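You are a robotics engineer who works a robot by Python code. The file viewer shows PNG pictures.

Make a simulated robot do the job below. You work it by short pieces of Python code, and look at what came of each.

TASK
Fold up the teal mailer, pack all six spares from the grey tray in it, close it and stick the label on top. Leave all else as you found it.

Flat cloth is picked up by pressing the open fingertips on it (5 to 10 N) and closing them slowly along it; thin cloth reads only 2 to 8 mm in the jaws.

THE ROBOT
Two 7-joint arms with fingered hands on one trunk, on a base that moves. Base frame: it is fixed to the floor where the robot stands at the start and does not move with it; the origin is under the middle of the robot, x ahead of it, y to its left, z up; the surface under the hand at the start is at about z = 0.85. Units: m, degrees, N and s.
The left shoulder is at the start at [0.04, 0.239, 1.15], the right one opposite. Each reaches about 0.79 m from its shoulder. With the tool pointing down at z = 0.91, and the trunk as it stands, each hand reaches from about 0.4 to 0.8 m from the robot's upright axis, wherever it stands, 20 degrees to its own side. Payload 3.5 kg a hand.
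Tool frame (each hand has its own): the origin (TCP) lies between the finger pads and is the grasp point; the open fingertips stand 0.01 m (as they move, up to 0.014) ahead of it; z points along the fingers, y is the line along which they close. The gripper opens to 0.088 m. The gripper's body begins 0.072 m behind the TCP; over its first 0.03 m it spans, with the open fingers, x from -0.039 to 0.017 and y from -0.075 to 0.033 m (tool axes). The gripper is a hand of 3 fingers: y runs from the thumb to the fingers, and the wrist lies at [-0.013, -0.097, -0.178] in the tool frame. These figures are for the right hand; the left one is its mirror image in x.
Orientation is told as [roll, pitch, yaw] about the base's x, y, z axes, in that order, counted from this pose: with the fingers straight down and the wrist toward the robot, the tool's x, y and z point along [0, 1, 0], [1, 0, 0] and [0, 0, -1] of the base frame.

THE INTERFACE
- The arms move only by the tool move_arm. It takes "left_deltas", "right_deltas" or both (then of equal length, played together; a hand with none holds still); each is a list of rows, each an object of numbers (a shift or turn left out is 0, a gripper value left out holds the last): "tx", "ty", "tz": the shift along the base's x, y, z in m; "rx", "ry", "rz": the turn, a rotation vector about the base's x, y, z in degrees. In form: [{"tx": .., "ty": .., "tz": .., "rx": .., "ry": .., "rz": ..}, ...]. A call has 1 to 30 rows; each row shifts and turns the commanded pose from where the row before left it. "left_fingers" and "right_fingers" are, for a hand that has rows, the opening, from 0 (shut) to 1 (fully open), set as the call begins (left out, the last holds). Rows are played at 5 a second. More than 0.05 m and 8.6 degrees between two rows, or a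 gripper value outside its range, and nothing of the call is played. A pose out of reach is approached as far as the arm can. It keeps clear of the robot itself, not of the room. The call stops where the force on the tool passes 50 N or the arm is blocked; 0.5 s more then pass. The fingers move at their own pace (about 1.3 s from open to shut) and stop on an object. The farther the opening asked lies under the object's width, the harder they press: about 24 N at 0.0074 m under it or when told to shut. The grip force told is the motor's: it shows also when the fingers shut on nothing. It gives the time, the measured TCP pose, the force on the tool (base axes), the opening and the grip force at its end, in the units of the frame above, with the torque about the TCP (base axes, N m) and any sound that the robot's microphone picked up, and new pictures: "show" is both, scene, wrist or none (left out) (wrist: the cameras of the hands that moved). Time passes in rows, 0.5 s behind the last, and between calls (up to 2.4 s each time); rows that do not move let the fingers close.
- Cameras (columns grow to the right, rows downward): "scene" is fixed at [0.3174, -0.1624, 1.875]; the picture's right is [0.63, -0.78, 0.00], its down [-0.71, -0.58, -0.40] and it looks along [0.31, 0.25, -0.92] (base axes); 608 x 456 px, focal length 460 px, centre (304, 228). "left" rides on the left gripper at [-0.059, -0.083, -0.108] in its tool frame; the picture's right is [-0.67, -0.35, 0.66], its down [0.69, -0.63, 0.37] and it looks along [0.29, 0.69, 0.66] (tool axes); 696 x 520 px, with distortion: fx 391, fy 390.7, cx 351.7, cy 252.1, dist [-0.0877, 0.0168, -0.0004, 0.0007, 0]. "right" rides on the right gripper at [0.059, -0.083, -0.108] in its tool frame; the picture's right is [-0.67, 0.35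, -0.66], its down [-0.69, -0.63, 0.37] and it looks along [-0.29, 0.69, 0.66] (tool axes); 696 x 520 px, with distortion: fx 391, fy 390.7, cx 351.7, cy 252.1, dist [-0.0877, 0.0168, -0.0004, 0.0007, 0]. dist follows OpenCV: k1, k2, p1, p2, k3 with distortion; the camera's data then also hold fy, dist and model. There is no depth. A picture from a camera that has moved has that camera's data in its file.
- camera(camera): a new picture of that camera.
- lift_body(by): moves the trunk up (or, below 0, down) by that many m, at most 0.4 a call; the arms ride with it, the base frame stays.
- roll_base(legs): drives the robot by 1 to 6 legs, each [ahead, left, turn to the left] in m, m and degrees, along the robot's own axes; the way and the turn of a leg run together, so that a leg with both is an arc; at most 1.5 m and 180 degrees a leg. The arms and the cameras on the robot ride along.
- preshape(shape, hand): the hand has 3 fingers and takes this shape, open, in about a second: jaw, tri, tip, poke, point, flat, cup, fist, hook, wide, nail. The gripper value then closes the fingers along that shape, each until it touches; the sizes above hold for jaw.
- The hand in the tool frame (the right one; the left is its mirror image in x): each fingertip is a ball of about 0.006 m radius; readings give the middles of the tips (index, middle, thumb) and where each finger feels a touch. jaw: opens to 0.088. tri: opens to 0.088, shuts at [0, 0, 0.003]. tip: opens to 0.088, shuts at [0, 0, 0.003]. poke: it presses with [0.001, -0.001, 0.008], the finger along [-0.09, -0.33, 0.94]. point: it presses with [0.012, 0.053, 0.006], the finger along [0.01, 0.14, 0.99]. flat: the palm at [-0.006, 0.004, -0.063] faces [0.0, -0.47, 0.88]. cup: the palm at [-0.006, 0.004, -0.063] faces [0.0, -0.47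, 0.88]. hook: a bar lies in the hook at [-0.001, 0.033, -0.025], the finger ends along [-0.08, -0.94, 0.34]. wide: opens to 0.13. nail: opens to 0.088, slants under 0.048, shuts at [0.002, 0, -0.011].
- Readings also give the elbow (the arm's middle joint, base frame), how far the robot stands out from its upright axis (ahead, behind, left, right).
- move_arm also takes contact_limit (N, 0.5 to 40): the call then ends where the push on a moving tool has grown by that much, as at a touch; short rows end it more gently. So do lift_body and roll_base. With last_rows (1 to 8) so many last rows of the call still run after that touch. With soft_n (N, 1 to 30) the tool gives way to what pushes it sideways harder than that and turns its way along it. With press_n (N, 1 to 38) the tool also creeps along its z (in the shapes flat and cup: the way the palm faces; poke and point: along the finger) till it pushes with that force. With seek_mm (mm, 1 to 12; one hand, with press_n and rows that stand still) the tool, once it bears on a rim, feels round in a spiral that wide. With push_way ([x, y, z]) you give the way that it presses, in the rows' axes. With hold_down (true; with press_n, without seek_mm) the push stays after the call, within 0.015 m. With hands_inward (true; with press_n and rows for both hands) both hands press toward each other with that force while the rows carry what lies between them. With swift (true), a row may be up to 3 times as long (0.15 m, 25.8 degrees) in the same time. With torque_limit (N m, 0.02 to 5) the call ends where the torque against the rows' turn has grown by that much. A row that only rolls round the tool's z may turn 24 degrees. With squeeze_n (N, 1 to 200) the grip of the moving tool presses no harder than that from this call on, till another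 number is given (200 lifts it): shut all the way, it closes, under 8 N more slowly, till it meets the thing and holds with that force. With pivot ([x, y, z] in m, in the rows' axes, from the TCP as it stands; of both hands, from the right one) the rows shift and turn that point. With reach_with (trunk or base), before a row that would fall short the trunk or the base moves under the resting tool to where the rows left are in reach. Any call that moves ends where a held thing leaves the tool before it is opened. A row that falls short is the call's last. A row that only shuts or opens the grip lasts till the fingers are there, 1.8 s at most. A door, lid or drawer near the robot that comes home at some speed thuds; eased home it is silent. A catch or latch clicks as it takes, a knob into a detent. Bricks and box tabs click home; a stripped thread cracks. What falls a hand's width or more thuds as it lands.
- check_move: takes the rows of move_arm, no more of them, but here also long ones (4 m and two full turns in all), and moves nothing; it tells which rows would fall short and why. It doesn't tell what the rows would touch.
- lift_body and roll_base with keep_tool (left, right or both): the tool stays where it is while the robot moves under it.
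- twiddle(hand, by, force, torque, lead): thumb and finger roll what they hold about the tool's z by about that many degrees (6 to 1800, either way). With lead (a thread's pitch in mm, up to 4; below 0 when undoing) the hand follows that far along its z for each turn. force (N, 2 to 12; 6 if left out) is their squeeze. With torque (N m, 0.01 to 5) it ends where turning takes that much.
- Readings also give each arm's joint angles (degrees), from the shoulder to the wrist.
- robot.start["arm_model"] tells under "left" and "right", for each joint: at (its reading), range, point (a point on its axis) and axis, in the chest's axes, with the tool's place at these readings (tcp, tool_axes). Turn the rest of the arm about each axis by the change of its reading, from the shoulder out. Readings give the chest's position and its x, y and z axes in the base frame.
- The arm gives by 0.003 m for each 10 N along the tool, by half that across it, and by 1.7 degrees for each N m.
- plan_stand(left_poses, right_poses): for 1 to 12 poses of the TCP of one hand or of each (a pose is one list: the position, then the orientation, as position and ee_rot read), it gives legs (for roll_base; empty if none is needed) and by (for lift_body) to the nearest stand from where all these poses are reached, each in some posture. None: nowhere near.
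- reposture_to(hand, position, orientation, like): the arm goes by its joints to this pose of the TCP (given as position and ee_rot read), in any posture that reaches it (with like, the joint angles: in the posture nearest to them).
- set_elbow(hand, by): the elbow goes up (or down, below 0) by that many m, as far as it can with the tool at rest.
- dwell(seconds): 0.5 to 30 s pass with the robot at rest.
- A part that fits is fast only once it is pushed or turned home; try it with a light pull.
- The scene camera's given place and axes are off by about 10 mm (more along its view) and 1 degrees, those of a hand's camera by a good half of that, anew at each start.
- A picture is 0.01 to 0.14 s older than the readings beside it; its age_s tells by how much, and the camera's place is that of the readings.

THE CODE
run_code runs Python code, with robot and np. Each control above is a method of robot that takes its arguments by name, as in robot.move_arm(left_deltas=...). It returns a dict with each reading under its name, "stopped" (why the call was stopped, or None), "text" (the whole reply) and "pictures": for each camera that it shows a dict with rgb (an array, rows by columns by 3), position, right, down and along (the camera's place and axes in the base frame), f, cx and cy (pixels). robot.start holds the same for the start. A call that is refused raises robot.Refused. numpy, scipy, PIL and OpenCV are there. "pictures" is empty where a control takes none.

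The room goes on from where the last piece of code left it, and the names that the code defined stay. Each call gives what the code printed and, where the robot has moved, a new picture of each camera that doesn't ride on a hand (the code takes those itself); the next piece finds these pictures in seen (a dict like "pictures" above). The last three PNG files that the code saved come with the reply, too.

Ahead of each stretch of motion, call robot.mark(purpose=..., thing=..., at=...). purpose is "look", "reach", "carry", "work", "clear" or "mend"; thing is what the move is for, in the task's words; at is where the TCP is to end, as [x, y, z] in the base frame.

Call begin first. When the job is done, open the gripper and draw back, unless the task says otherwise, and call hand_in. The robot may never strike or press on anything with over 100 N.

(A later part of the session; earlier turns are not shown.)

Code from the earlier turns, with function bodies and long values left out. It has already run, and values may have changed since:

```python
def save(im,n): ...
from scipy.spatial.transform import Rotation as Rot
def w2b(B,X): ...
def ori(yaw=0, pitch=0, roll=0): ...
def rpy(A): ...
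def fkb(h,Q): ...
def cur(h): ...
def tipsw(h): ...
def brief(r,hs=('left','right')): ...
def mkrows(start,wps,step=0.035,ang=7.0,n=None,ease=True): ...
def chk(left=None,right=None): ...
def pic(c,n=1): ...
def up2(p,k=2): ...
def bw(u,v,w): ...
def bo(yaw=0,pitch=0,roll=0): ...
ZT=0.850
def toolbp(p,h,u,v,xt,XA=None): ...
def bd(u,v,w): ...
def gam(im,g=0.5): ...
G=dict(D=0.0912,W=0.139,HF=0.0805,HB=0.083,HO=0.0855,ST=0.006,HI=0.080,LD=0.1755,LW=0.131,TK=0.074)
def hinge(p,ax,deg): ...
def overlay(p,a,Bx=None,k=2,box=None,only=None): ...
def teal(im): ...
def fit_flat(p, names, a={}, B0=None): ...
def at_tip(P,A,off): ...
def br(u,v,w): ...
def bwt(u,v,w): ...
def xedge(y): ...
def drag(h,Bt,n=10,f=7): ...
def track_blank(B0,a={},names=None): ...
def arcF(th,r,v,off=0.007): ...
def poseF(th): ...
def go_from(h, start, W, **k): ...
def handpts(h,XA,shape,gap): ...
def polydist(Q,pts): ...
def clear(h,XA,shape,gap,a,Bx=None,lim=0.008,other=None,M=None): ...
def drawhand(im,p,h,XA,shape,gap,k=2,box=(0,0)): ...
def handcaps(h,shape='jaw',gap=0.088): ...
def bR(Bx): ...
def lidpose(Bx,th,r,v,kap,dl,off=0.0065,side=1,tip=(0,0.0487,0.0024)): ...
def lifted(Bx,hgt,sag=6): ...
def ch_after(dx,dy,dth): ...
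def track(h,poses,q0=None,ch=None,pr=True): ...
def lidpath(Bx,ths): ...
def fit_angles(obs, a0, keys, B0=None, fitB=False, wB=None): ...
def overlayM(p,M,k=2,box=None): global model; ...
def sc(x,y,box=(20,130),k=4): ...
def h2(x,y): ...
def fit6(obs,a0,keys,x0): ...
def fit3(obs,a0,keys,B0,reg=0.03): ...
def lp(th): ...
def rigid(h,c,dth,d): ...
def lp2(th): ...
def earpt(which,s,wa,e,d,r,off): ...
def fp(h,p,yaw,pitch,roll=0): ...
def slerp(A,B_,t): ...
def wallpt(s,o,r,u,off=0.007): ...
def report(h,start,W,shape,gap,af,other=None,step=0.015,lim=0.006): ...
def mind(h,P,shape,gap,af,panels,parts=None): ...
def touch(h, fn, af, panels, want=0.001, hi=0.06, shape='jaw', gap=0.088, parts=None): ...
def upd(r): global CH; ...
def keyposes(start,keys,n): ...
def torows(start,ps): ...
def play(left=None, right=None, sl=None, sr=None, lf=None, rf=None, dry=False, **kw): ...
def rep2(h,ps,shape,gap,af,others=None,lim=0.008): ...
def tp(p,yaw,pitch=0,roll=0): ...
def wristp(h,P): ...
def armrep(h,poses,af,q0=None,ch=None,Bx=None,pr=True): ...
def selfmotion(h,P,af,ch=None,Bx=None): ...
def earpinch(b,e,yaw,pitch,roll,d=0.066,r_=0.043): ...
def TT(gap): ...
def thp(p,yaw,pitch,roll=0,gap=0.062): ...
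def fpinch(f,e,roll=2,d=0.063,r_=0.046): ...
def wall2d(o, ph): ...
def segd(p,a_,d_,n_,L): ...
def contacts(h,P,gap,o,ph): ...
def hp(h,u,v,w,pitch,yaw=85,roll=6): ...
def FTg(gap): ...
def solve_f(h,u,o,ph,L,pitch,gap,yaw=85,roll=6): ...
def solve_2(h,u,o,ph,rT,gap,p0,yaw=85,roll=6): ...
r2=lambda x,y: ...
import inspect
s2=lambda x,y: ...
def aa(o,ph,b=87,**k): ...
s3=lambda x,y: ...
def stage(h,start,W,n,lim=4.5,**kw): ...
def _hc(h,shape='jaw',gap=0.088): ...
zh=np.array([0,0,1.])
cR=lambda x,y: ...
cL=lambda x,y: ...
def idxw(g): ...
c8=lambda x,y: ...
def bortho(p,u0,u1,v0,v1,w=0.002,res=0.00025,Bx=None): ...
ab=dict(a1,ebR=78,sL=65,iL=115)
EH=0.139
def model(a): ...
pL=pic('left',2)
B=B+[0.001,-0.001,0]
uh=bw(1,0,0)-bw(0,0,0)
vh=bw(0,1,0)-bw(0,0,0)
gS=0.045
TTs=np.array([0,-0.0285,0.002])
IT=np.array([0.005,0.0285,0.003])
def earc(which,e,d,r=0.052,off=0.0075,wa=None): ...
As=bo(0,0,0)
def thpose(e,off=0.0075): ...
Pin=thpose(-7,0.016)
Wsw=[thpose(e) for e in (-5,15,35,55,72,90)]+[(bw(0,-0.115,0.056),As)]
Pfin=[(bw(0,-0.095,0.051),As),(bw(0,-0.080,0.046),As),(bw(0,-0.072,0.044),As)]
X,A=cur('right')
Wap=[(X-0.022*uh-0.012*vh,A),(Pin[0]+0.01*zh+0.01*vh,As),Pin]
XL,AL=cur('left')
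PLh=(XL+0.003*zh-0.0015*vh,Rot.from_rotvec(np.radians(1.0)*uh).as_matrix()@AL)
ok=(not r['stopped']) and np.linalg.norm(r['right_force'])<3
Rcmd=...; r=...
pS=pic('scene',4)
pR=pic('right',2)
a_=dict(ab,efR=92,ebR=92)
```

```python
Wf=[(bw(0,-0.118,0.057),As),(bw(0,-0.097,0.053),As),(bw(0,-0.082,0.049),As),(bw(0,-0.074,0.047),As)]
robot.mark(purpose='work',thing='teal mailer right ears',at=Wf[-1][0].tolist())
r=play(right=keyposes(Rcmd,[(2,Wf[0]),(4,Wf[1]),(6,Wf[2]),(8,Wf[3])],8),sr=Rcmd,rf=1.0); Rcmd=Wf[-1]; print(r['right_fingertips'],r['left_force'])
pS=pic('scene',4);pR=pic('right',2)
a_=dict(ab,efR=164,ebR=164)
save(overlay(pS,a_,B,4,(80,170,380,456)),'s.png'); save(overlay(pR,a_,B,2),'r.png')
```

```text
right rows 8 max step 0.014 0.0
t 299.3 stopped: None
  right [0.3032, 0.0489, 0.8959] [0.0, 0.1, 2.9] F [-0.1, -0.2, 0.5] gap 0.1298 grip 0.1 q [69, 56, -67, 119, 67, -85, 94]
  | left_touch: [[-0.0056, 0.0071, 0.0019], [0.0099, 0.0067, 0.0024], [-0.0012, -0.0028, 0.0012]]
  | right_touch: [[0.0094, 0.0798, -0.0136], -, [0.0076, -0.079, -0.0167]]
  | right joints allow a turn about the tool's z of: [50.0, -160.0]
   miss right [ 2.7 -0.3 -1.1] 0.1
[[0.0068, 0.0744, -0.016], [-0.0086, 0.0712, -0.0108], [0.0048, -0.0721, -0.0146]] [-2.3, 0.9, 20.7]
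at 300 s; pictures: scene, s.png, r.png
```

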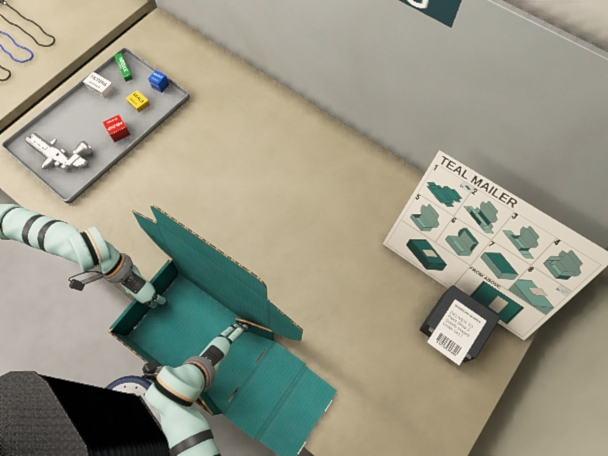

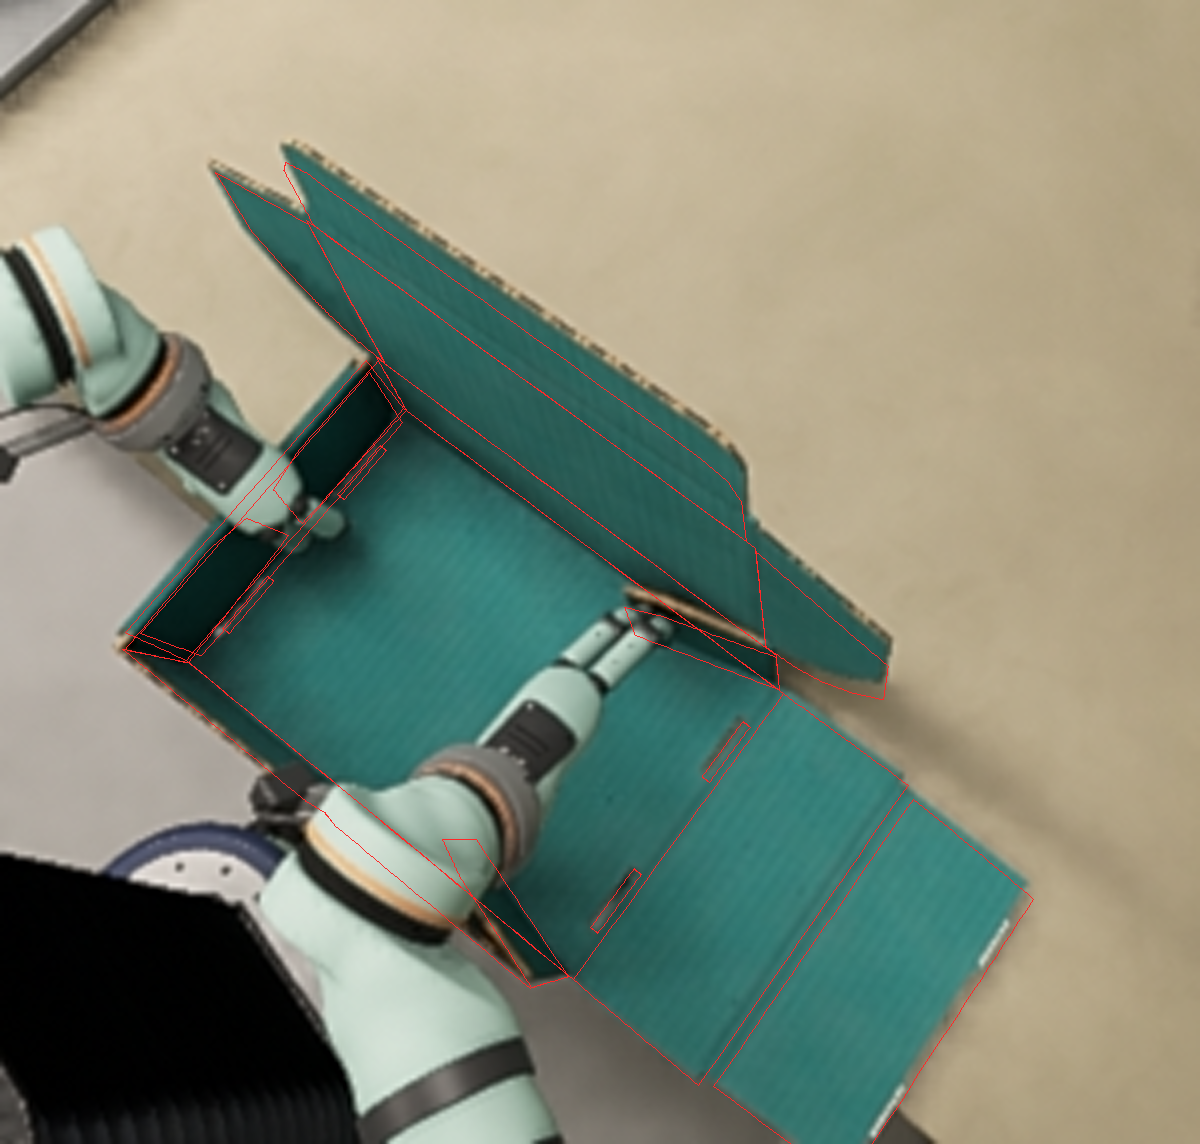

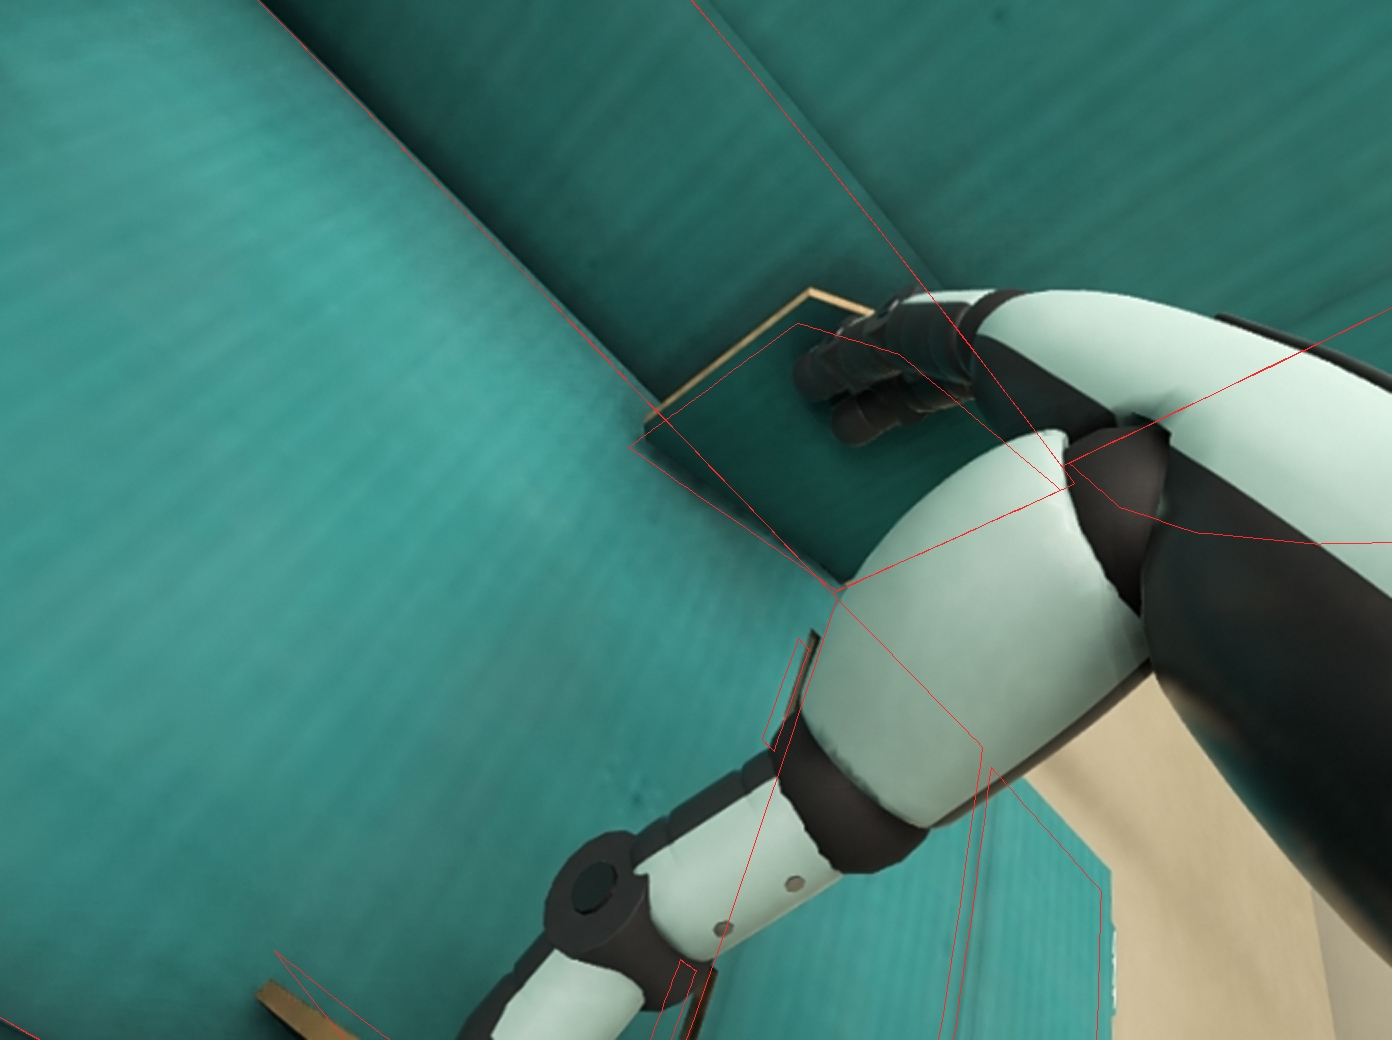

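```python
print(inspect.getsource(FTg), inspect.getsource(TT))
Bp=B+[0.001,0,np.radians(0.7)]; B_=B.copy(); B=Bp
g_=0.064
def fr(u,v,w,pitch,yaw,roll=-6): return at_tip(bw(u,v,w),bo(yaw,pitch,roll),FTg(g_))
a_=dict(ab,efR=86,ebR=86)
Wo=[(bw(0,-0.115,0.055),As),(bw(0,-0.165,0.058),As),fr(-0.005,-0.235,0.06,-12,18,0),fr(-0.05,-0.32,0.045,-35,42,-2),fr(-0.072,-0.348,0.005,-50,56,-4)]
Ppre=fr(-0.072,-0.343,-0.02,-55,58); Phk=fr(-0.070,-0.302,-0.02,-55,58)
report('right',Wo[1],Wo[2:]+[Ppre,Phk],'wide',g_,a_,lim=0.012)
seqR=[(0,0,.068,-55,58,-.070),(15,-3,.064,-54,62,-.068),(32,-5,.058,-51,70,-.062),(50,-5,.054,-47,78,-.052),(66,-3,.052,-42,84,-.042),(82,3,.052,-38,87,-.036),(88,12,.052,-38,87,-.034)]
def aR(o,ph,**k):
    a=dict(a_); a.update(oR=o,sR=ph/2,iR=ph/2); a.update(k); return a
WR=[]
for o,ph,L,p,yw,u in seqR:
    P=solve_f('right',u,o,ph,L,p,g_,yw); WR.append(P); print(o,w2b(B,P[0]).round(3),np.round(contacts('right',P,g_,o,ph),3),clear('right',P,'wide',g_,aR(o,ph),lim=0.012))
armrep('right',Wo+[Ppre,Phk]+WR,a_); chk(right=Wo+[Ppre,Phk]+WR)
```

```text
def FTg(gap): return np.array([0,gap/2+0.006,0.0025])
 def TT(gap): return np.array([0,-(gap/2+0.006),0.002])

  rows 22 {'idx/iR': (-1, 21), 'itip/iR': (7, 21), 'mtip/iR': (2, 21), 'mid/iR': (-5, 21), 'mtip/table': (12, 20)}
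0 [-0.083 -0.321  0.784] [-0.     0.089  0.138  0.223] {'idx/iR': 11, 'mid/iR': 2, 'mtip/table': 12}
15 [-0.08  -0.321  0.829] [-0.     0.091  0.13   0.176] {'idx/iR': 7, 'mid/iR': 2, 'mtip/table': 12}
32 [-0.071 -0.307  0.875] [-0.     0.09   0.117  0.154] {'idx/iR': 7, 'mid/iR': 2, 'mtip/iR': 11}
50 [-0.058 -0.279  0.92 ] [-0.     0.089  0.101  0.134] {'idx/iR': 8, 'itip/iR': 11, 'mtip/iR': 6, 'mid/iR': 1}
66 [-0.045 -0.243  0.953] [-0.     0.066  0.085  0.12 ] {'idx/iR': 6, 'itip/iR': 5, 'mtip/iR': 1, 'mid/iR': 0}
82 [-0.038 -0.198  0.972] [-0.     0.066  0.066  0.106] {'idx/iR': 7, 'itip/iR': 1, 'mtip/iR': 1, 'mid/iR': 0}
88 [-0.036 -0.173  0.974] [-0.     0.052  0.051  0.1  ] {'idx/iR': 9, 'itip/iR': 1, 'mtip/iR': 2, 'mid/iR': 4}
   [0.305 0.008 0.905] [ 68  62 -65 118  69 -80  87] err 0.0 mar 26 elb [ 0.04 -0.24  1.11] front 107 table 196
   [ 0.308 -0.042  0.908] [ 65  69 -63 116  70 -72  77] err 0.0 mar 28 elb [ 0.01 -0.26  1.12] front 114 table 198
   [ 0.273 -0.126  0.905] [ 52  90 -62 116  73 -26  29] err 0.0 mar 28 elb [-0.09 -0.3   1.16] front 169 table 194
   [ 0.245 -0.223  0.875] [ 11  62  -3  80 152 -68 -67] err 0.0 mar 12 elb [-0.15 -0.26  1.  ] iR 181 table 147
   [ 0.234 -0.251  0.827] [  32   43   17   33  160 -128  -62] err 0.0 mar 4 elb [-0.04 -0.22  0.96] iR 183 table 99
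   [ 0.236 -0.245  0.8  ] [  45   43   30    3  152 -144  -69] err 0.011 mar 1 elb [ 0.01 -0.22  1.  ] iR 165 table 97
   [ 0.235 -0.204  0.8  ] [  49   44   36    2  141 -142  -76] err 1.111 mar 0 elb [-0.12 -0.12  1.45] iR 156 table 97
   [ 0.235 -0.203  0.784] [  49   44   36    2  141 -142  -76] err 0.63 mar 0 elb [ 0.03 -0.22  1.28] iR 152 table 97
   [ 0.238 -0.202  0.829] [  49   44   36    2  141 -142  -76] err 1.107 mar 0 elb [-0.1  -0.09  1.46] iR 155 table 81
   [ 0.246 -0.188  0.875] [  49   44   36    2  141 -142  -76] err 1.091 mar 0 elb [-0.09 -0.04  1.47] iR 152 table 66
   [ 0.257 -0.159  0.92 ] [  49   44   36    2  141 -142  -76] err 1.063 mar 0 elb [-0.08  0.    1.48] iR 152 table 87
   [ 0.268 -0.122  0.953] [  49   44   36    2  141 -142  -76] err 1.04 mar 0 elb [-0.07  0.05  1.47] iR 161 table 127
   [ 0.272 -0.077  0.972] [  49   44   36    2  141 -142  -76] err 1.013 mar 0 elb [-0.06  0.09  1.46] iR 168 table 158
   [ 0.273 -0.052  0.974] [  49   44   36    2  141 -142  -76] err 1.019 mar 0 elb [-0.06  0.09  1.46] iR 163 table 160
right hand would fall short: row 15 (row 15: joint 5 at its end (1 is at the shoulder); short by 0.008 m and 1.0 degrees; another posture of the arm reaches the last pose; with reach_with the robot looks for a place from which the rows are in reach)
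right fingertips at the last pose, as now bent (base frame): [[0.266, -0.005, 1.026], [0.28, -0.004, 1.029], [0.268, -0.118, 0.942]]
at 300 s; pictures: scene
```

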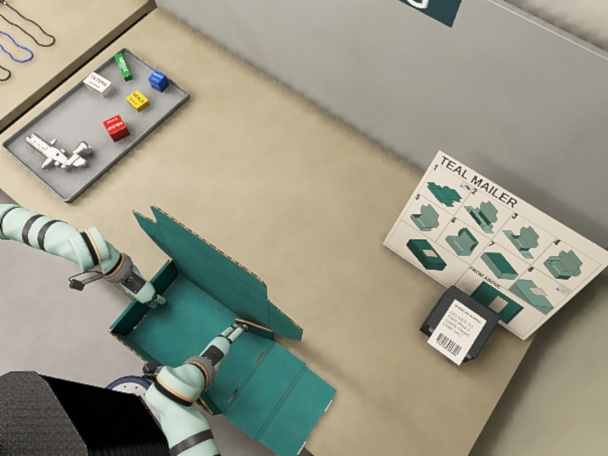

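```python
B=B_.copy()
a_=dict(ab,efR=86,ebR=86)
for p in (10,15,20,25,30):
    best=None
    for vf in np.arange(0.07,0.115,0.0025):
        P=at_tip(bw(0.012,vf,0.0083),bo(-90,p,0),FTg(0.088)); c=clear('left',P,'jaw',0.088,a_,lim=0.03); c={k:v for k,v in c.items() if 'base' not in k and 'table' not in k and 'eb' not in k and 'ef' not in k}
        m=min(c.values())
        if m>=2 and best is None: best=(vf,w2b(B,P[0]).round(3),{k:v for k,v in c.items() if v<8})
    print(p,best)
# the right arm's way, with the mailer drawn left
Bn=np.array([0.293,B[1]+0.14,0.0]); B=Bn
Wo=[(bw(-0.005,-0.185,0.07),bo(10,-5,0)),fr(-0.01,-0.25,0.065,-15,35,0),fr(-0.05,-0.32,0.045,-35,52,-2),fr(-0.066,-0.348,0.005,-48,60,-4)]
Ppre=fr(-0.066,-0.343,-0.018,-52,62); Phk=fr(-0.062,-0.302,-0.018,-52,62)
seqR=[(0,0,.068,-52,62,-.062),(15,-3,.064,-52,66,-.060),(32,-5,.058,-50,72,-.055),(50,-5,.054,-47,79,-.047),(66,-3,.052,-42,85,-.038),(82,3,.052,-38,88,-.032),(88,12,.052,-38,88,-.03)]
WR=[solve_f('right',u,o,ph,L,p,g_,yw) for o,ph,L,p,yw,u in seqR]
armrep('right',Wo+[Ppre,Phk]+WR,a_); chk(right=Wo+[Ppre,Phk]+WR); B=B_.copy()
```

```text
10 None
15 None
20 (np.float64(0.10500000000000004), array([0.012, 0.151, 0.878]), {'thm/oL': 2, 'thm/iL': 6, 'palm/iL': 6})
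25 (np.float64(0.11000000000000004), array([0.012, 0.154, 0.882]), {'thm/oL': 3, 'thm/iL': 7})
30 (np.float64(0.11250000000000004), array([0.012, 0.155, 0.885]), {'thm/oL': 2, 'thm/iL': 6})
   [0.288 0.078 0.92 ] [ 70  55 -66 125  63 -85  93] err 0.0 mar 19 elb [ 0.06 -0.22  1.1 ] front 131 table 209
   [ 0.252 -0.008  0.908] [ 56  82 -65 127  58 -30  41] err 0.0 mar 17 elb [-0.05 -0.29  1.14] iR 173 table 195
   [ 0.223 -0.083  0.875] [  72   89 -107  108   31   40   16] err 0.0 mar 36 elb [-0.07 -0.29  1.18] iR 186 table 150
   [ 0.213 -0.108  0.828] [  57   78 -102   86   17   73    4] err 0.0 mar 45 elb [-0.05 -0.28  1.11] iR 202 table 117
   [ 0.215 -0.102  0.804] [ 52  72 -99  79  15  80  -1] err 0.0 mar 48 elb [-0.04 -0.28  1.08] iR 198 table 114
   [ 0.219 -0.061  0.804] [ 51  71 -96  86  19  71  -1] err 0.0 mar 51 elb [-0.04 -0.27  1.07] iR 159 table 109
   [ 0.219 -0.061  0.784] [ 49  68 -95  81  18  72  -2] err 0.0 mar 52 elb [-0.04 -0.27  1.06] iR 161 table 109
   [ 0.222 -0.06   0.828] [ 54  73 -95  87  14  71   4] err 0.0 mar 52 elb [-0.04 -0.28  1.09] iR 157 table 93
   [ 0.23  -0.045  0.875] [ 61  77 -95  92   9  68  14] err 0.0 mar 52 elb [-0.03 -0.28  1.12] iR 152 table 83
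   [ 0.24  -0.016  0.92 ] [ 70  78 -95  97   2  64  26] err 0.0 mar 47 elb [-0.02 -0.28  1.15] iR 152 table 98
   [0.252 0.02  0.952] [ 79  76 -96  99  -4  59  38] err 0.0 mar 45 elb [ 0.   -0.27  1.17] iR 161 table 130
   [0.26  0.065 0.972] [ 85  72 -96 102  -6  52  48] err 0.0 mar 42 elb [ 0.03 -0.25  1.18] iR 168 table 159
   [0.262 0.09  0.974] [ 86  69 -95 104  -5  47  51] err 0.0 mar 40 elb [ 0.04 -0.25  1.18] iR 163 table 161
every row is in reach
right fingertips at the last pose, as now bent (base frame): [[0.257, 0.138, 1.026], [0.271, 0.138, 1.028], [0.254, 0.025, 0.942]]
at 300 s; pictures: scene
```

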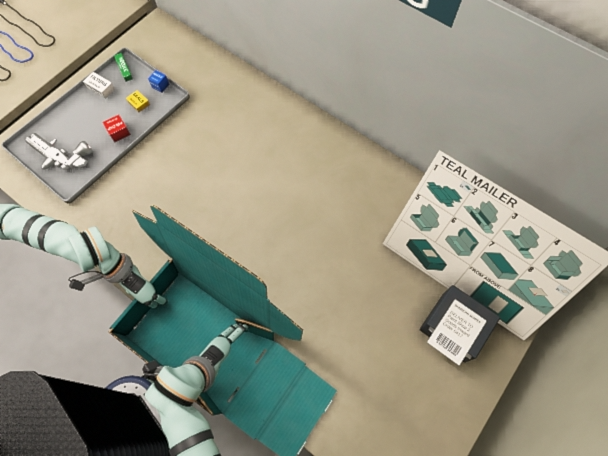

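```python
B=Bn.copy()
Wo=[(bw(-0.005,-0.185,0.08),bo(25,0,0)),fr(-0.005,-0.23,0.085,-5,60,0),fr(-0.04,-0.31,0.06,-25,76,-3),fr(-0.066,-0.348,0.01,-44,76,-4)]
Ppre=fr(-0.066,-0.343,-0.018,-50,74); Phk=fr(-0.063,-0.302,-0.018,-50,74)
seqR=[(0,0,.068,-50,74,-.063),(15,-3,.064,-50,75,-.061),(32,-5,.058,-49,78,-.056),(50,-5,.054,-46,82,-.047),(66,-3,.052,-42,86,-.038),(82,3,.052,-38,88,-.032),(88,12,.052,-38,88,-.03),(87,55,.053,-34,88,-.025)]
WR=[solve_f('right',u,o,ph,L,p,g_,yw) for o,ph,L,p,yw,u in seqR]
for (o,ph,*_),P in zip(seqR,WR): print(o,clear('right',P,'wide',g_,aR(o,ph),lim=0.012))
Wend=[solve_2('right',-0.02,89,100,0.06,g_,-20,88)[0],hp('right',-0.02,0.137,0.025,0,89,6)]
report('right',Wo[0],Wo[1:]+[Ppre,Phk],'wide',g_,a_,lim=0.012)
armrep('right',Wo+[Ppre,Phk]+WR+Wend,a_); chk(right=Wo+[Ppre,Phk]+WR+Wend); B=B_.copy()
```

```text
0 {'idx/iR': 11, 'mid/iR': 1}
15 {'idx/iR': 10, 'mid/iR': 2}
32 {'idx/iR': 10, 'mid/iR': 2, 'mtip/iR': 12}
50 {'idx/iR': 9, 'mid/iR': 2, 'mtip/iR': 6}
66 {'idx/iR': 7, 'itip/iR': 6, 'mtip/iR': 2, 'mid/iR': 1}
82 {'idx/iR': 7, 'itip/iR': 2, 'mtip/iR': 2, 'mid/iR': 1}
88 {'idx/iR': 9, 'itip/iR': 1, 'mtip/iR': 2, 'mid/iR': 4}
87 {'itip/iR': 1, 'mtip/iR': 2, 'mid/iR': 11}
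  rows 22 {'idx/iR': (-4, 21), 'itip/iR': (4, 21), 'mtip/iR': (0, 21), 'mid/iR': (-6, 21)}
   [0.288 0.078 0.93 ] [ 72  58 -65 120  76 -74  68] err 0.0 mar 24 elb [ 0.06 -0.22  1.11] dR 155 table 220
   [0.269 0.    0.934] [ 63  73 -58 111 115 -54 -12] err 0.0 mar 33 elb [-0.01 -0.27  1.13] dR 196 table 212
   [ 0.244 -0.081  0.896] [ 33  69 -31  93 153 -73 -63] err 0.0 mar 11 elb [-0.07 -0.28  1.05] iR 206 table 134
   [ 0.22  -0.113  0.835] [  20   48   -9   73  162 -100  -68] err 0.0 mar 2 elb [-0.1  -0.22  0.95] iR 209 table 67
   [ 0.219 -0.105  0.804] [  18   38    0   67  159 -106  -69] err 0.0 mar 5 elb [-0.1  -0.19  0.91] iR 198 table 71
   [ 0.222 -0.064  0.804] [  16   29    6   74  148 -106  -64] err 0.0 mar 16 elb [-0.1  -0.15  0.89] iR 160 table 67
   [ 0.222 -0.063  0.784] [  17   26    8   70  147 -110  -65] err 0.0 mar 17 elb [-0.1  -0.14  0.88] iR 159 table 67
   [ 0.225 -0.062  0.827] [  17   26   11   78  147 -111  -56] err 0.0 mar 17 elb [-0.1  -0.14  0.88] iR 157 table 62
   [ 0.231 -0.047  0.874] [  19   27   11   86  146 -110  -47] err 0.0 mar 18 elb [-0.09 -0.15  0.89] iR 151 table 67
   [ 0.242 -0.018  0.92 ] [  24   29    8   92  144 -108  -39] err 0.0 mar 20 elb [-0.06 -0.15  0.9 ] iR 145 table 95
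   [0.253 0.02  0.952] [  29   29    3   96  141 -107  -32] err 0.0 mar 23 elb [-0.03 -0.15  0.91] iR 140 table 127
   [0.26  0.065 0.972] [  34   27   -2  100  134 -104  -27] err 0.0 mar 30 elb [-0.01 -0.14  0.92] iR 133 table 145
   [0.262 0.09  0.974] [  35   25   -4  102  130 -101  -26] err 0.0 mar 34 elb [ 0.   -0.13  0.91] iR 123 table 144
   [0.267 0.124 0.961] [ 37  22  -8 103 122 -99 -24] err 0.0 mar 41 elb [ 0.01 -0.11  0.91] iR 111 table 140
   [0.274 0.147 0.927] [  41   21  -17  102  111 -100  -20] err 0.0 mar 42 elb [ 0.03 -0.11  0.92] dR 106 table 138
   [0.273 0.126 0.875] [  45   26  -28  101  102 -106  -14] err 0.0 mar 43 elb [ 0.05 -0.12  0.94] dR 91 table 138
every row is in reach
right fingertips at the last pose, as now bent (base frame): [[0.268, 0.195, 0.887], [0.282, 0.197, 0.888], [0.266, 0.054, 0.89]]
at 300 s; pictures: scene
```

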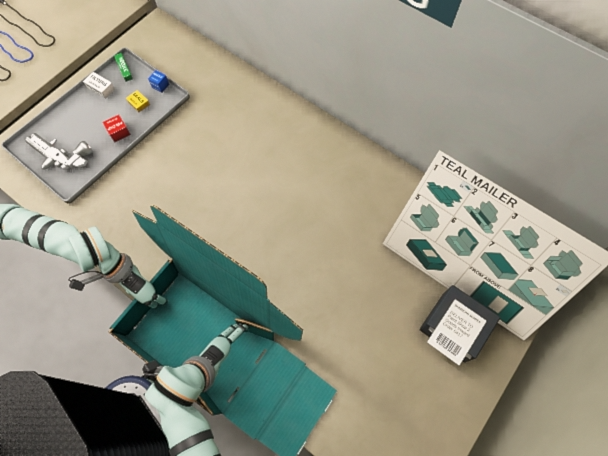

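```python
XL,AL=cur('left'); XR,AR=cur('right')
AL2=Rot.from_euler('z',-3.4,degrees=True).as_matrix()@AL
PL1=(XL+[0,0.002,0.0055],AL); PL2=(XL+[0.002,0.14,0.0055],AL2)
PR2=(XR+[-0.018,-0.005,0.014],ori(0,0,0))
robot.mark(purpose='carry',thing='teal mailer',at=PL2[0].tolist())
def ease(a,b,n):
    return [(a[0]+(b[0]-a[0])*f,slerp(a[1],b[1],f)) for f in (0.5-0.5*np.cos(np.pi*(np.arange(1,n+1)/n)))]
r=play(left=[PL1]+ease(PL1,PL2,11),right=[cur('right')]+ease(cur('right'),PR2,11),rf=0.49,squeeze_n=18)
pS=pic('scene',4);pL=pic('left',2);pR=pic('right',2)
B=np.array([0.293,B_[1]+0.14,0.0]); a_=dict(ab,efR=86,ebR=86)
save(overlay(pS,a_,B,4,(40,130,340,420)),'s.png'); save(overlay(pL,a_,B,2),'l.png'); save(overlay(pR,a_,B,2),'r.png')
```

```text
left rows 12 max step 0.02 0.5
right rows 12 max step 0.003 0.4
t 303.2 stopped: None
  left [0.3011, 0.4059, 0.8662] [6.1, 0.5, -90.8] F [-0.2, -4.5, 8.9] gap 0.0112 grip 18.3 q [35, 72, -35, 115, 111, -66, -27]
  right [0.2834, 0.0436, 0.9111] [-0.1, -0.1, 0.1] F [1.4, -0.5, 0.6] gap 0.0635 grip 0.0 q [70, 59, -66, 124, 70, -91, 101]
  | left_touch: [[-0.0061, 0.0082, 0.0012], [0.0082, 0.0094, 0.0022], [-0.0006, -0.0007, 0.001]]
  | left joints allow a turn about the tool's z of: [220.0, -160.0]
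  | right joints allow a turn about the tool's z of: [50.0, -160.0]
   miss left [ 1.3  0.2 -5.7] 0.4
   miss right [-1.8 -0.3  1.2] 0.2
at 303 s; pictures: scene, s.png, l.png, r.png
```

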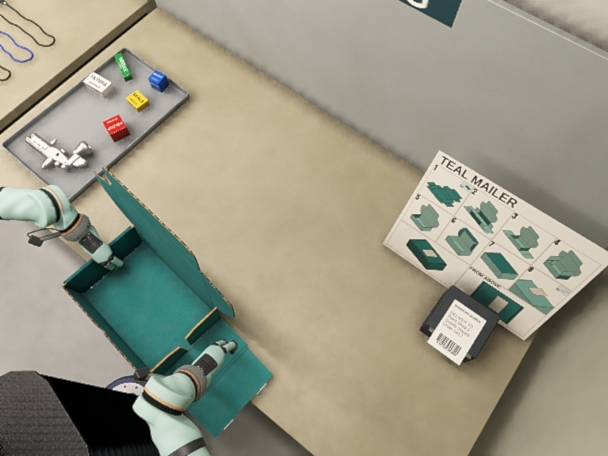

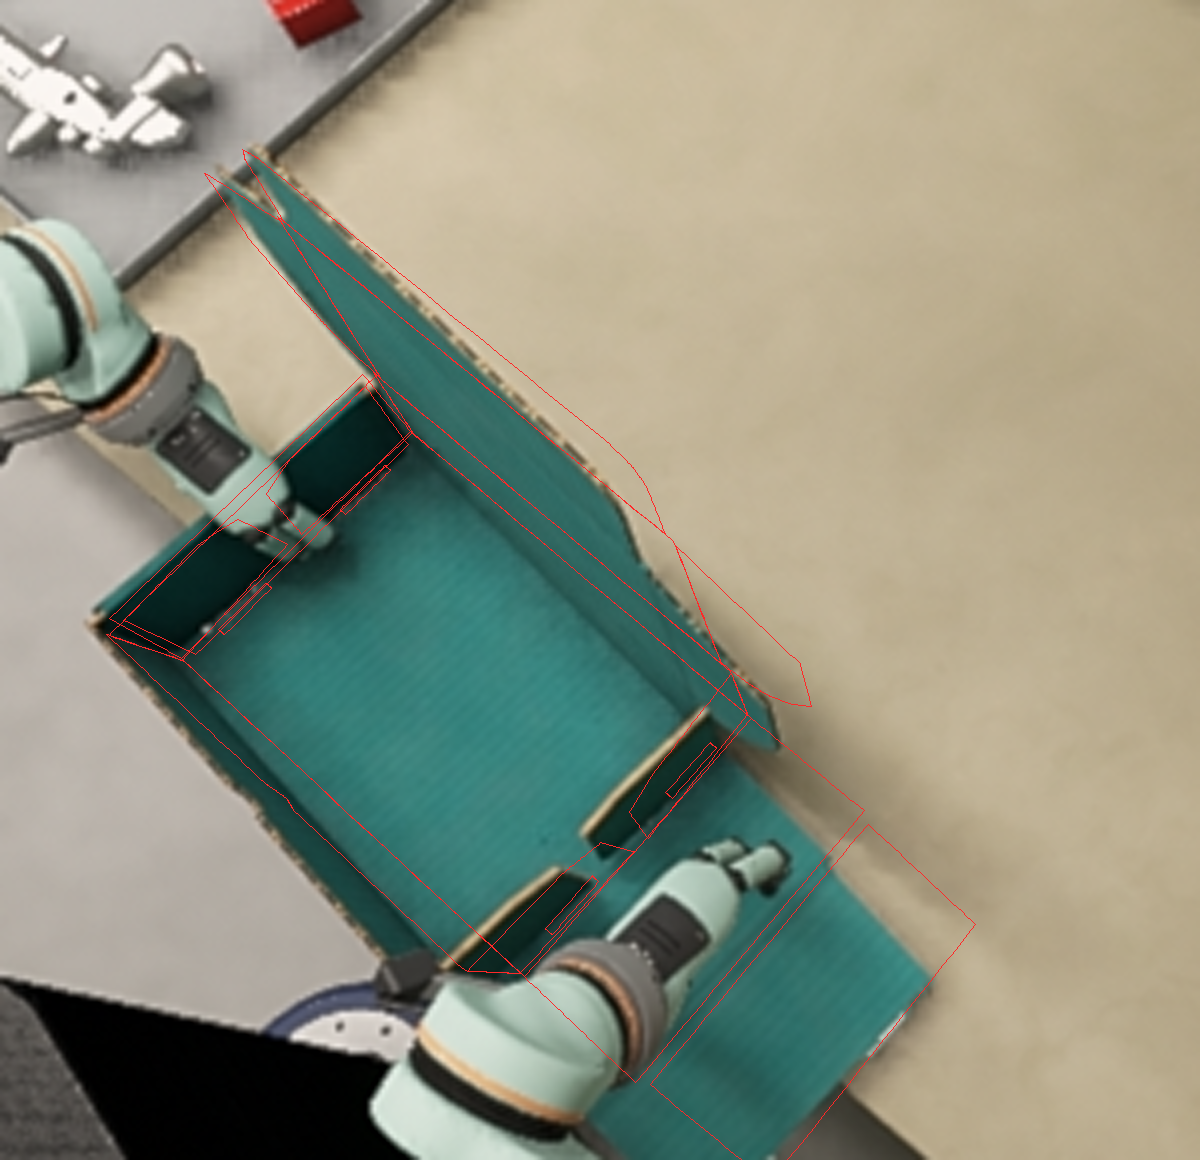

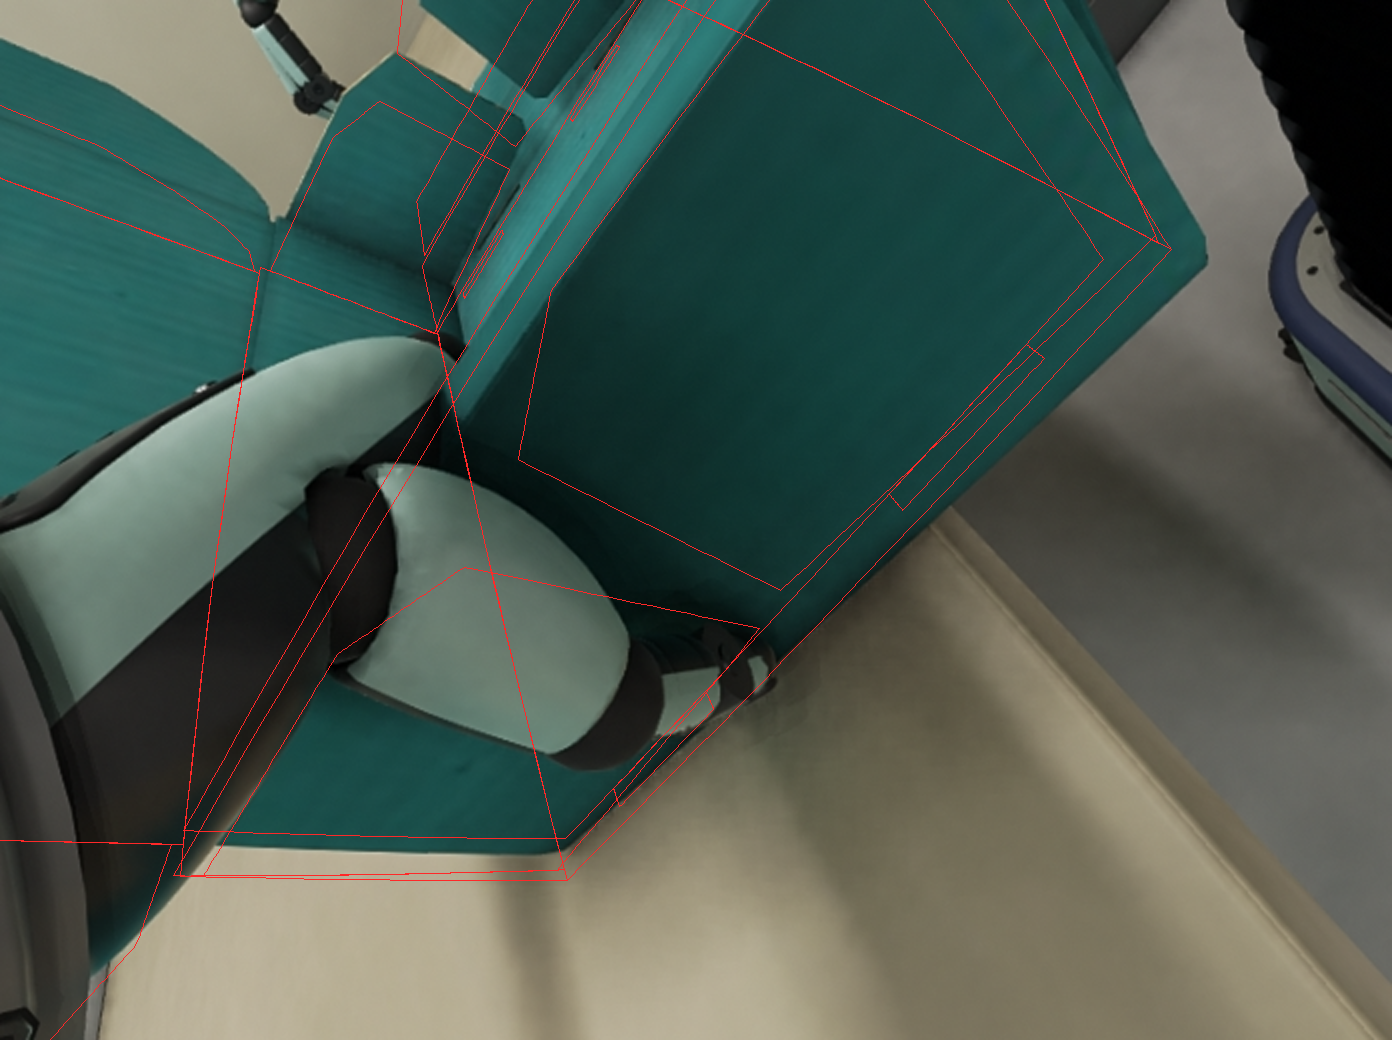

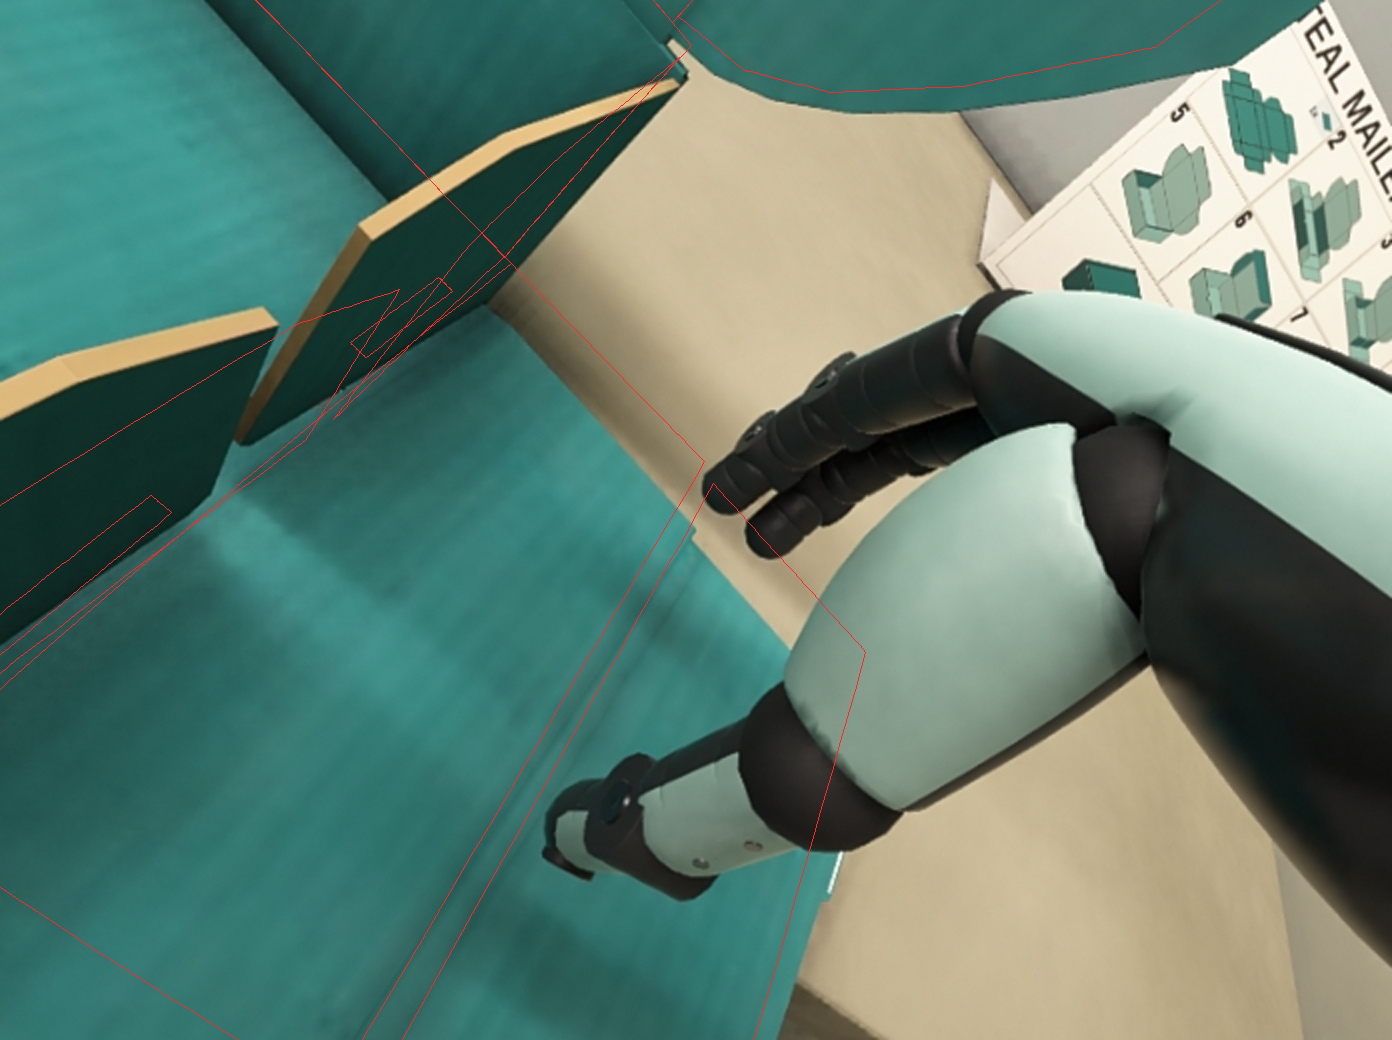

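```python
s4=lambda x,y:sc(x,y,(40,130),4)
obs=[(pS,'front',5,s4(90,620)),(pS,'iR',2,s4(930,988)),(pS,'oR',2,s4(829,862)),(pS,'back',1,s4(708,709)),(pS,'back',2,s4(377,380)),(pS,'ebR',2,s4(583,835)),(pS,'efR',2,s4(558,869)),(pL,'oL',0,h2(1207,262)),(pL,'oL',3,h2(560,853)),(pR,'base',1,h2(490,302)),(pR,'back',1,h2(686,76)),(pR,'oR',2,h2(695,532)),(pR,'ebR',2,h2(364,233)),(pR,'efR',2,h2(270,317)),(pR,'ebR',1,h2(240,440)),(pL,'ebR',2,h2(395,52))]
M6,a6,x6=fit6(obs,a_,['f','b','efR','ebR','oR'],[0.285,0.265,0.853,-1,0,-5]); print(a6)
B=np.array([x6[0],x6[1],np.radians(x6[5])]); uh=bw(1,0,0)-bw(0,0,0); vh=bw(0,1,0)-bw(0,0,0)
ab.update(efR=float(a6['efR']),ebR=float(a6['ebR'])); a_=dict(ab)
XL,AL=cur('left'); print(w2b(B,XL))
WL=[(XL+0.04*zh,AL),(XL+0.088*zh-0.004*vh,AL),hp('left',0.025,0.10,0.112,0,90,6),hp('left',0.03,0.045,0.085,0,90,6),hp('left',0.03,0.03,0.02,0,90,6)]
report('left',cur('left'),WL,'jaw',0.026,a_); armrep('left',WL,a_)
Wo=[fr(0.0,-0.235,0.09,-3,55,0),fr(-0.035,-0.32,0.065,-22,78,-3),fr(-0.055,-0.355,0.015,-44,80,-4)]
Ppre=fr(-0.055,-0.352,-0.015,-50,79)
report('right',cur('right'),Wo+[Ppre],'wide',g_,a_,lim=0.012); armrep('right',Wo+[Ppre],a_); chk(left=WL,right=Wo+[Ppre])
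```

```text
[0.2809 0.2642 0.8539] [-0.8  0.7 -4.8 83.7 85.2 86.7 89.9  0. ] rms 0.68
{'f': np.float64(83.67393208249389), 'b': np.float64(85.22539730525979), 'l': -0.3, 'efL': 90, 'efR': np.float64(86.69056009055976), 'ebL': 90, 'oL': 90, 'sL': 90, 'iL': 90, 'ebR': np.float64(89.92707644594596), 'dL': 0, 'oR': np.float64(0.04052475172036678)}
[0.00838301 0.14293709 0.8662    ]
  rows 18 {'itip/iL': (5, 0), 'mtip/iL': (4, 0), 'palm/iL': (3, 0)}
   [0.301 0.406 0.906] [ 38  75 -33 116 116 -69 -24] err 0.0 mar 28 elb [0.11 0.72 1.09] dL 72 table 190
   [0.301 0.402 0.954] [ 43  78 -31 118 122 -73 -20] err 0.0 mar 26 elb [0.11 0.72 1.11] dL 84 table 231
   [0.314 0.362 0.962] [ 51  70 -36 113 122 -79 -17] err 0.0 mar 31 elb [0.15 0.69 1.1 ] dL 61 table 220
   [0.315 0.307 0.935] [ 55  60 -41 112 112 -77 -11] err 0.0 mar 32 elb [0.18 0.65 1.07] dL 41 table 188
   [0.313 0.292 0.87 ] [ 49  54 -44 108 102 -73 -15] err 0.0 mar 36 elb [0.17 0.63 1.03] lid 36 table 143
  rows 20 {}
   [0.237 0.001 0.941] [ 65  80 -62 123 101 -49  10] err 0.0 mar 21 elb [-0.03 -0.28  1.15] dR 196 table 234
   [ 0.209 -0.086  0.903] [ 30  80 -35 103 155 -61 -67] err 0.0 mar 9 elb [-0.11 -0.29  1.1 ] iR 220 table 166
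   [ 0.189 -0.113  0.84 ] [ 13  52  -8  81 163 -96 -70] err 0.0 mar 1 elb [-0.13 -0.23  0.96] iR 218 table 99
   [ 0.189 -0.107  0.807] [  12   40    0   73  161 -105  -70] err 0.0 mar 3 elb [-0.13 -0.2   0.92] iR 207 table 100
every row is in reach
left fingertips at the last pose, as now bent (base frame): [[0.307, 0.283, 0.864], [0.322, 0.28, 0.865], [0.313, 0.298, 0.865]]
right fingertips at the last pose, as now bent (base frame): [[0.193, -0.079, 0.834], [0.206, -0.084, 0.835], [0.184, -0.13, 0.776]]
at 303 s; pictures: scene
```

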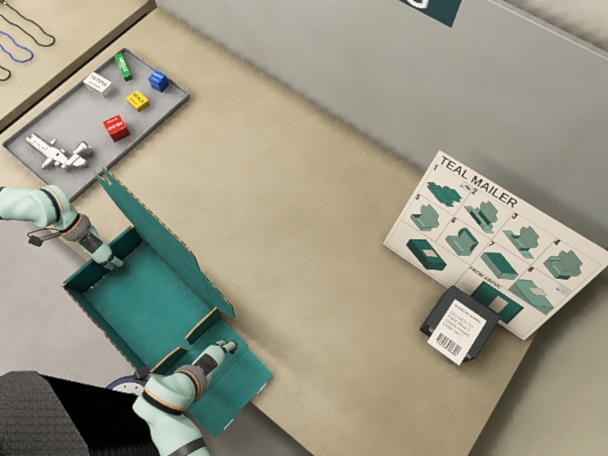

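```python
WL=[(XL+0.04*zh,AL),(XL+0.09*zh-0.004*vh,AL),hp('left',0.025,0.10,0.112,0,90,5),hp('left',0.028,0.045,0.085,0,90,4),hp('left',0.028,0.03,0.016,0,90,3)]
Wo=[fr(0.0,-0.235,0.09,-3,55,0),fr(-0.025,-0.32,0.065,-22,80,-3),fr(-0.038,-0.355,0.015,-43,85,-4)]
Ppre=fr(-0.038,-0.352,-0.012,-48,85)
report('right',cur('right'),Wo+[Ppre],'wide',g_,a_,lim=0.012)
Lp=keyposes(cur('left'),[(1,cur('left')),(4,WL[0]),(6,WL[1]),(8,WL[2]),(11,WL[3]),(15,WL[4])],19)
Rp=mkrows(cur('right'),Wo+[Ppre],n=19)[1]
play(left=Lp,right=Rp,dry=True)
robot.mark(purpose='reach',thing='teal mailer right wall',at=Ppre[0].tolist())
r=play(left=Lp,right=Rp,lf=0.3); Rcmd=Ppre
if not r['stopped']:
    robot.mark(purpose='work',thing='teal mailer floor',at=bw(0.028,0.03,0.011).tolist())
    r=upd(robot.move_arm(left_deltas=[{}]*5,press_n=14,hold_down=True)); brief(r,['left'])
pS=pic('scene',4);pL=pic('left',2);pR=pic('right',2)
save(overlay(pS,a_,B,4,(40,160,340,456)),'s.png'); save(overlay(pL,a_,B,2),'l.png'); save(overlay(pR,a_,B,2),'r.png')
```

```text
rows 20 {}
left rows 19 max step 0.025 2.1
right rows 19 max step 0.024 6.1
every row is in reach
left fingertips at the last pose, as now bent (base frame): [[0.305, 0.283, 0.86], [0.32, 0.28, 0.861], [0.311, 0.298, 0.861]]
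right fingertips at the last pose, as now bent (base frame): [[0.21, -0.082, 0.837], [0.223, -0.085, 0.838], [0.206, -0.135, 0.781]]
left rows 19 max step 0.025 2.1
right rows 19 max step 0.024 6.1
t 308.5 stopped: None
  left [0.3131, 0.2925, 0.8627] [3.0, 0.1, -94.8] F [1.1, -0.2, 4.7] gap 0.0288 grip 0.1 q [51, 54, -47, 106, 105, -72, -15]
  right [0.2107, -0.1098, 0.8094] [-5.6, -47.8, 80.1] F [-0.8, 0.8, 0.1] gap 0.0635 grip 0.1 q [20, 42, -4, 66, 164, -113, -67]
  | left_touch: [[-0.009, 0.0203, 0.0099], -, -]
  | left joints allow a turn about the tool's z of: [230.0, -120.0]
  | right joints allow a turn about the tool's z of: [90.0, -10.0]
   miss left [ 1.8  0.8 -3.3] 0.1
   miss right [ 1.8  0.5 -2. ] 0.4
t 310.0 stopped: None
  left [0.3116, 0.2906, 0.8631] [3.0, 0.0, -94.7] F [0.0, 0.8, 12.8] gap 0.0274 grip 0.0 q [51, 54, -46, 106, 106, -72, -15]
  | left_mean force: [0.58, 0.85, 12.56]
  | left_still pressing with: 14
  | left_touch: [[-0.0083, 0.0187, 0.0097], -, -]
  | right_mean force: [-0.2, -0.12, -0.12]
  | left joints allow a turn about the tool's z of: [230.0, -120.0]
at 310 s; pictures: scene, s.png, l.png, r.png
```

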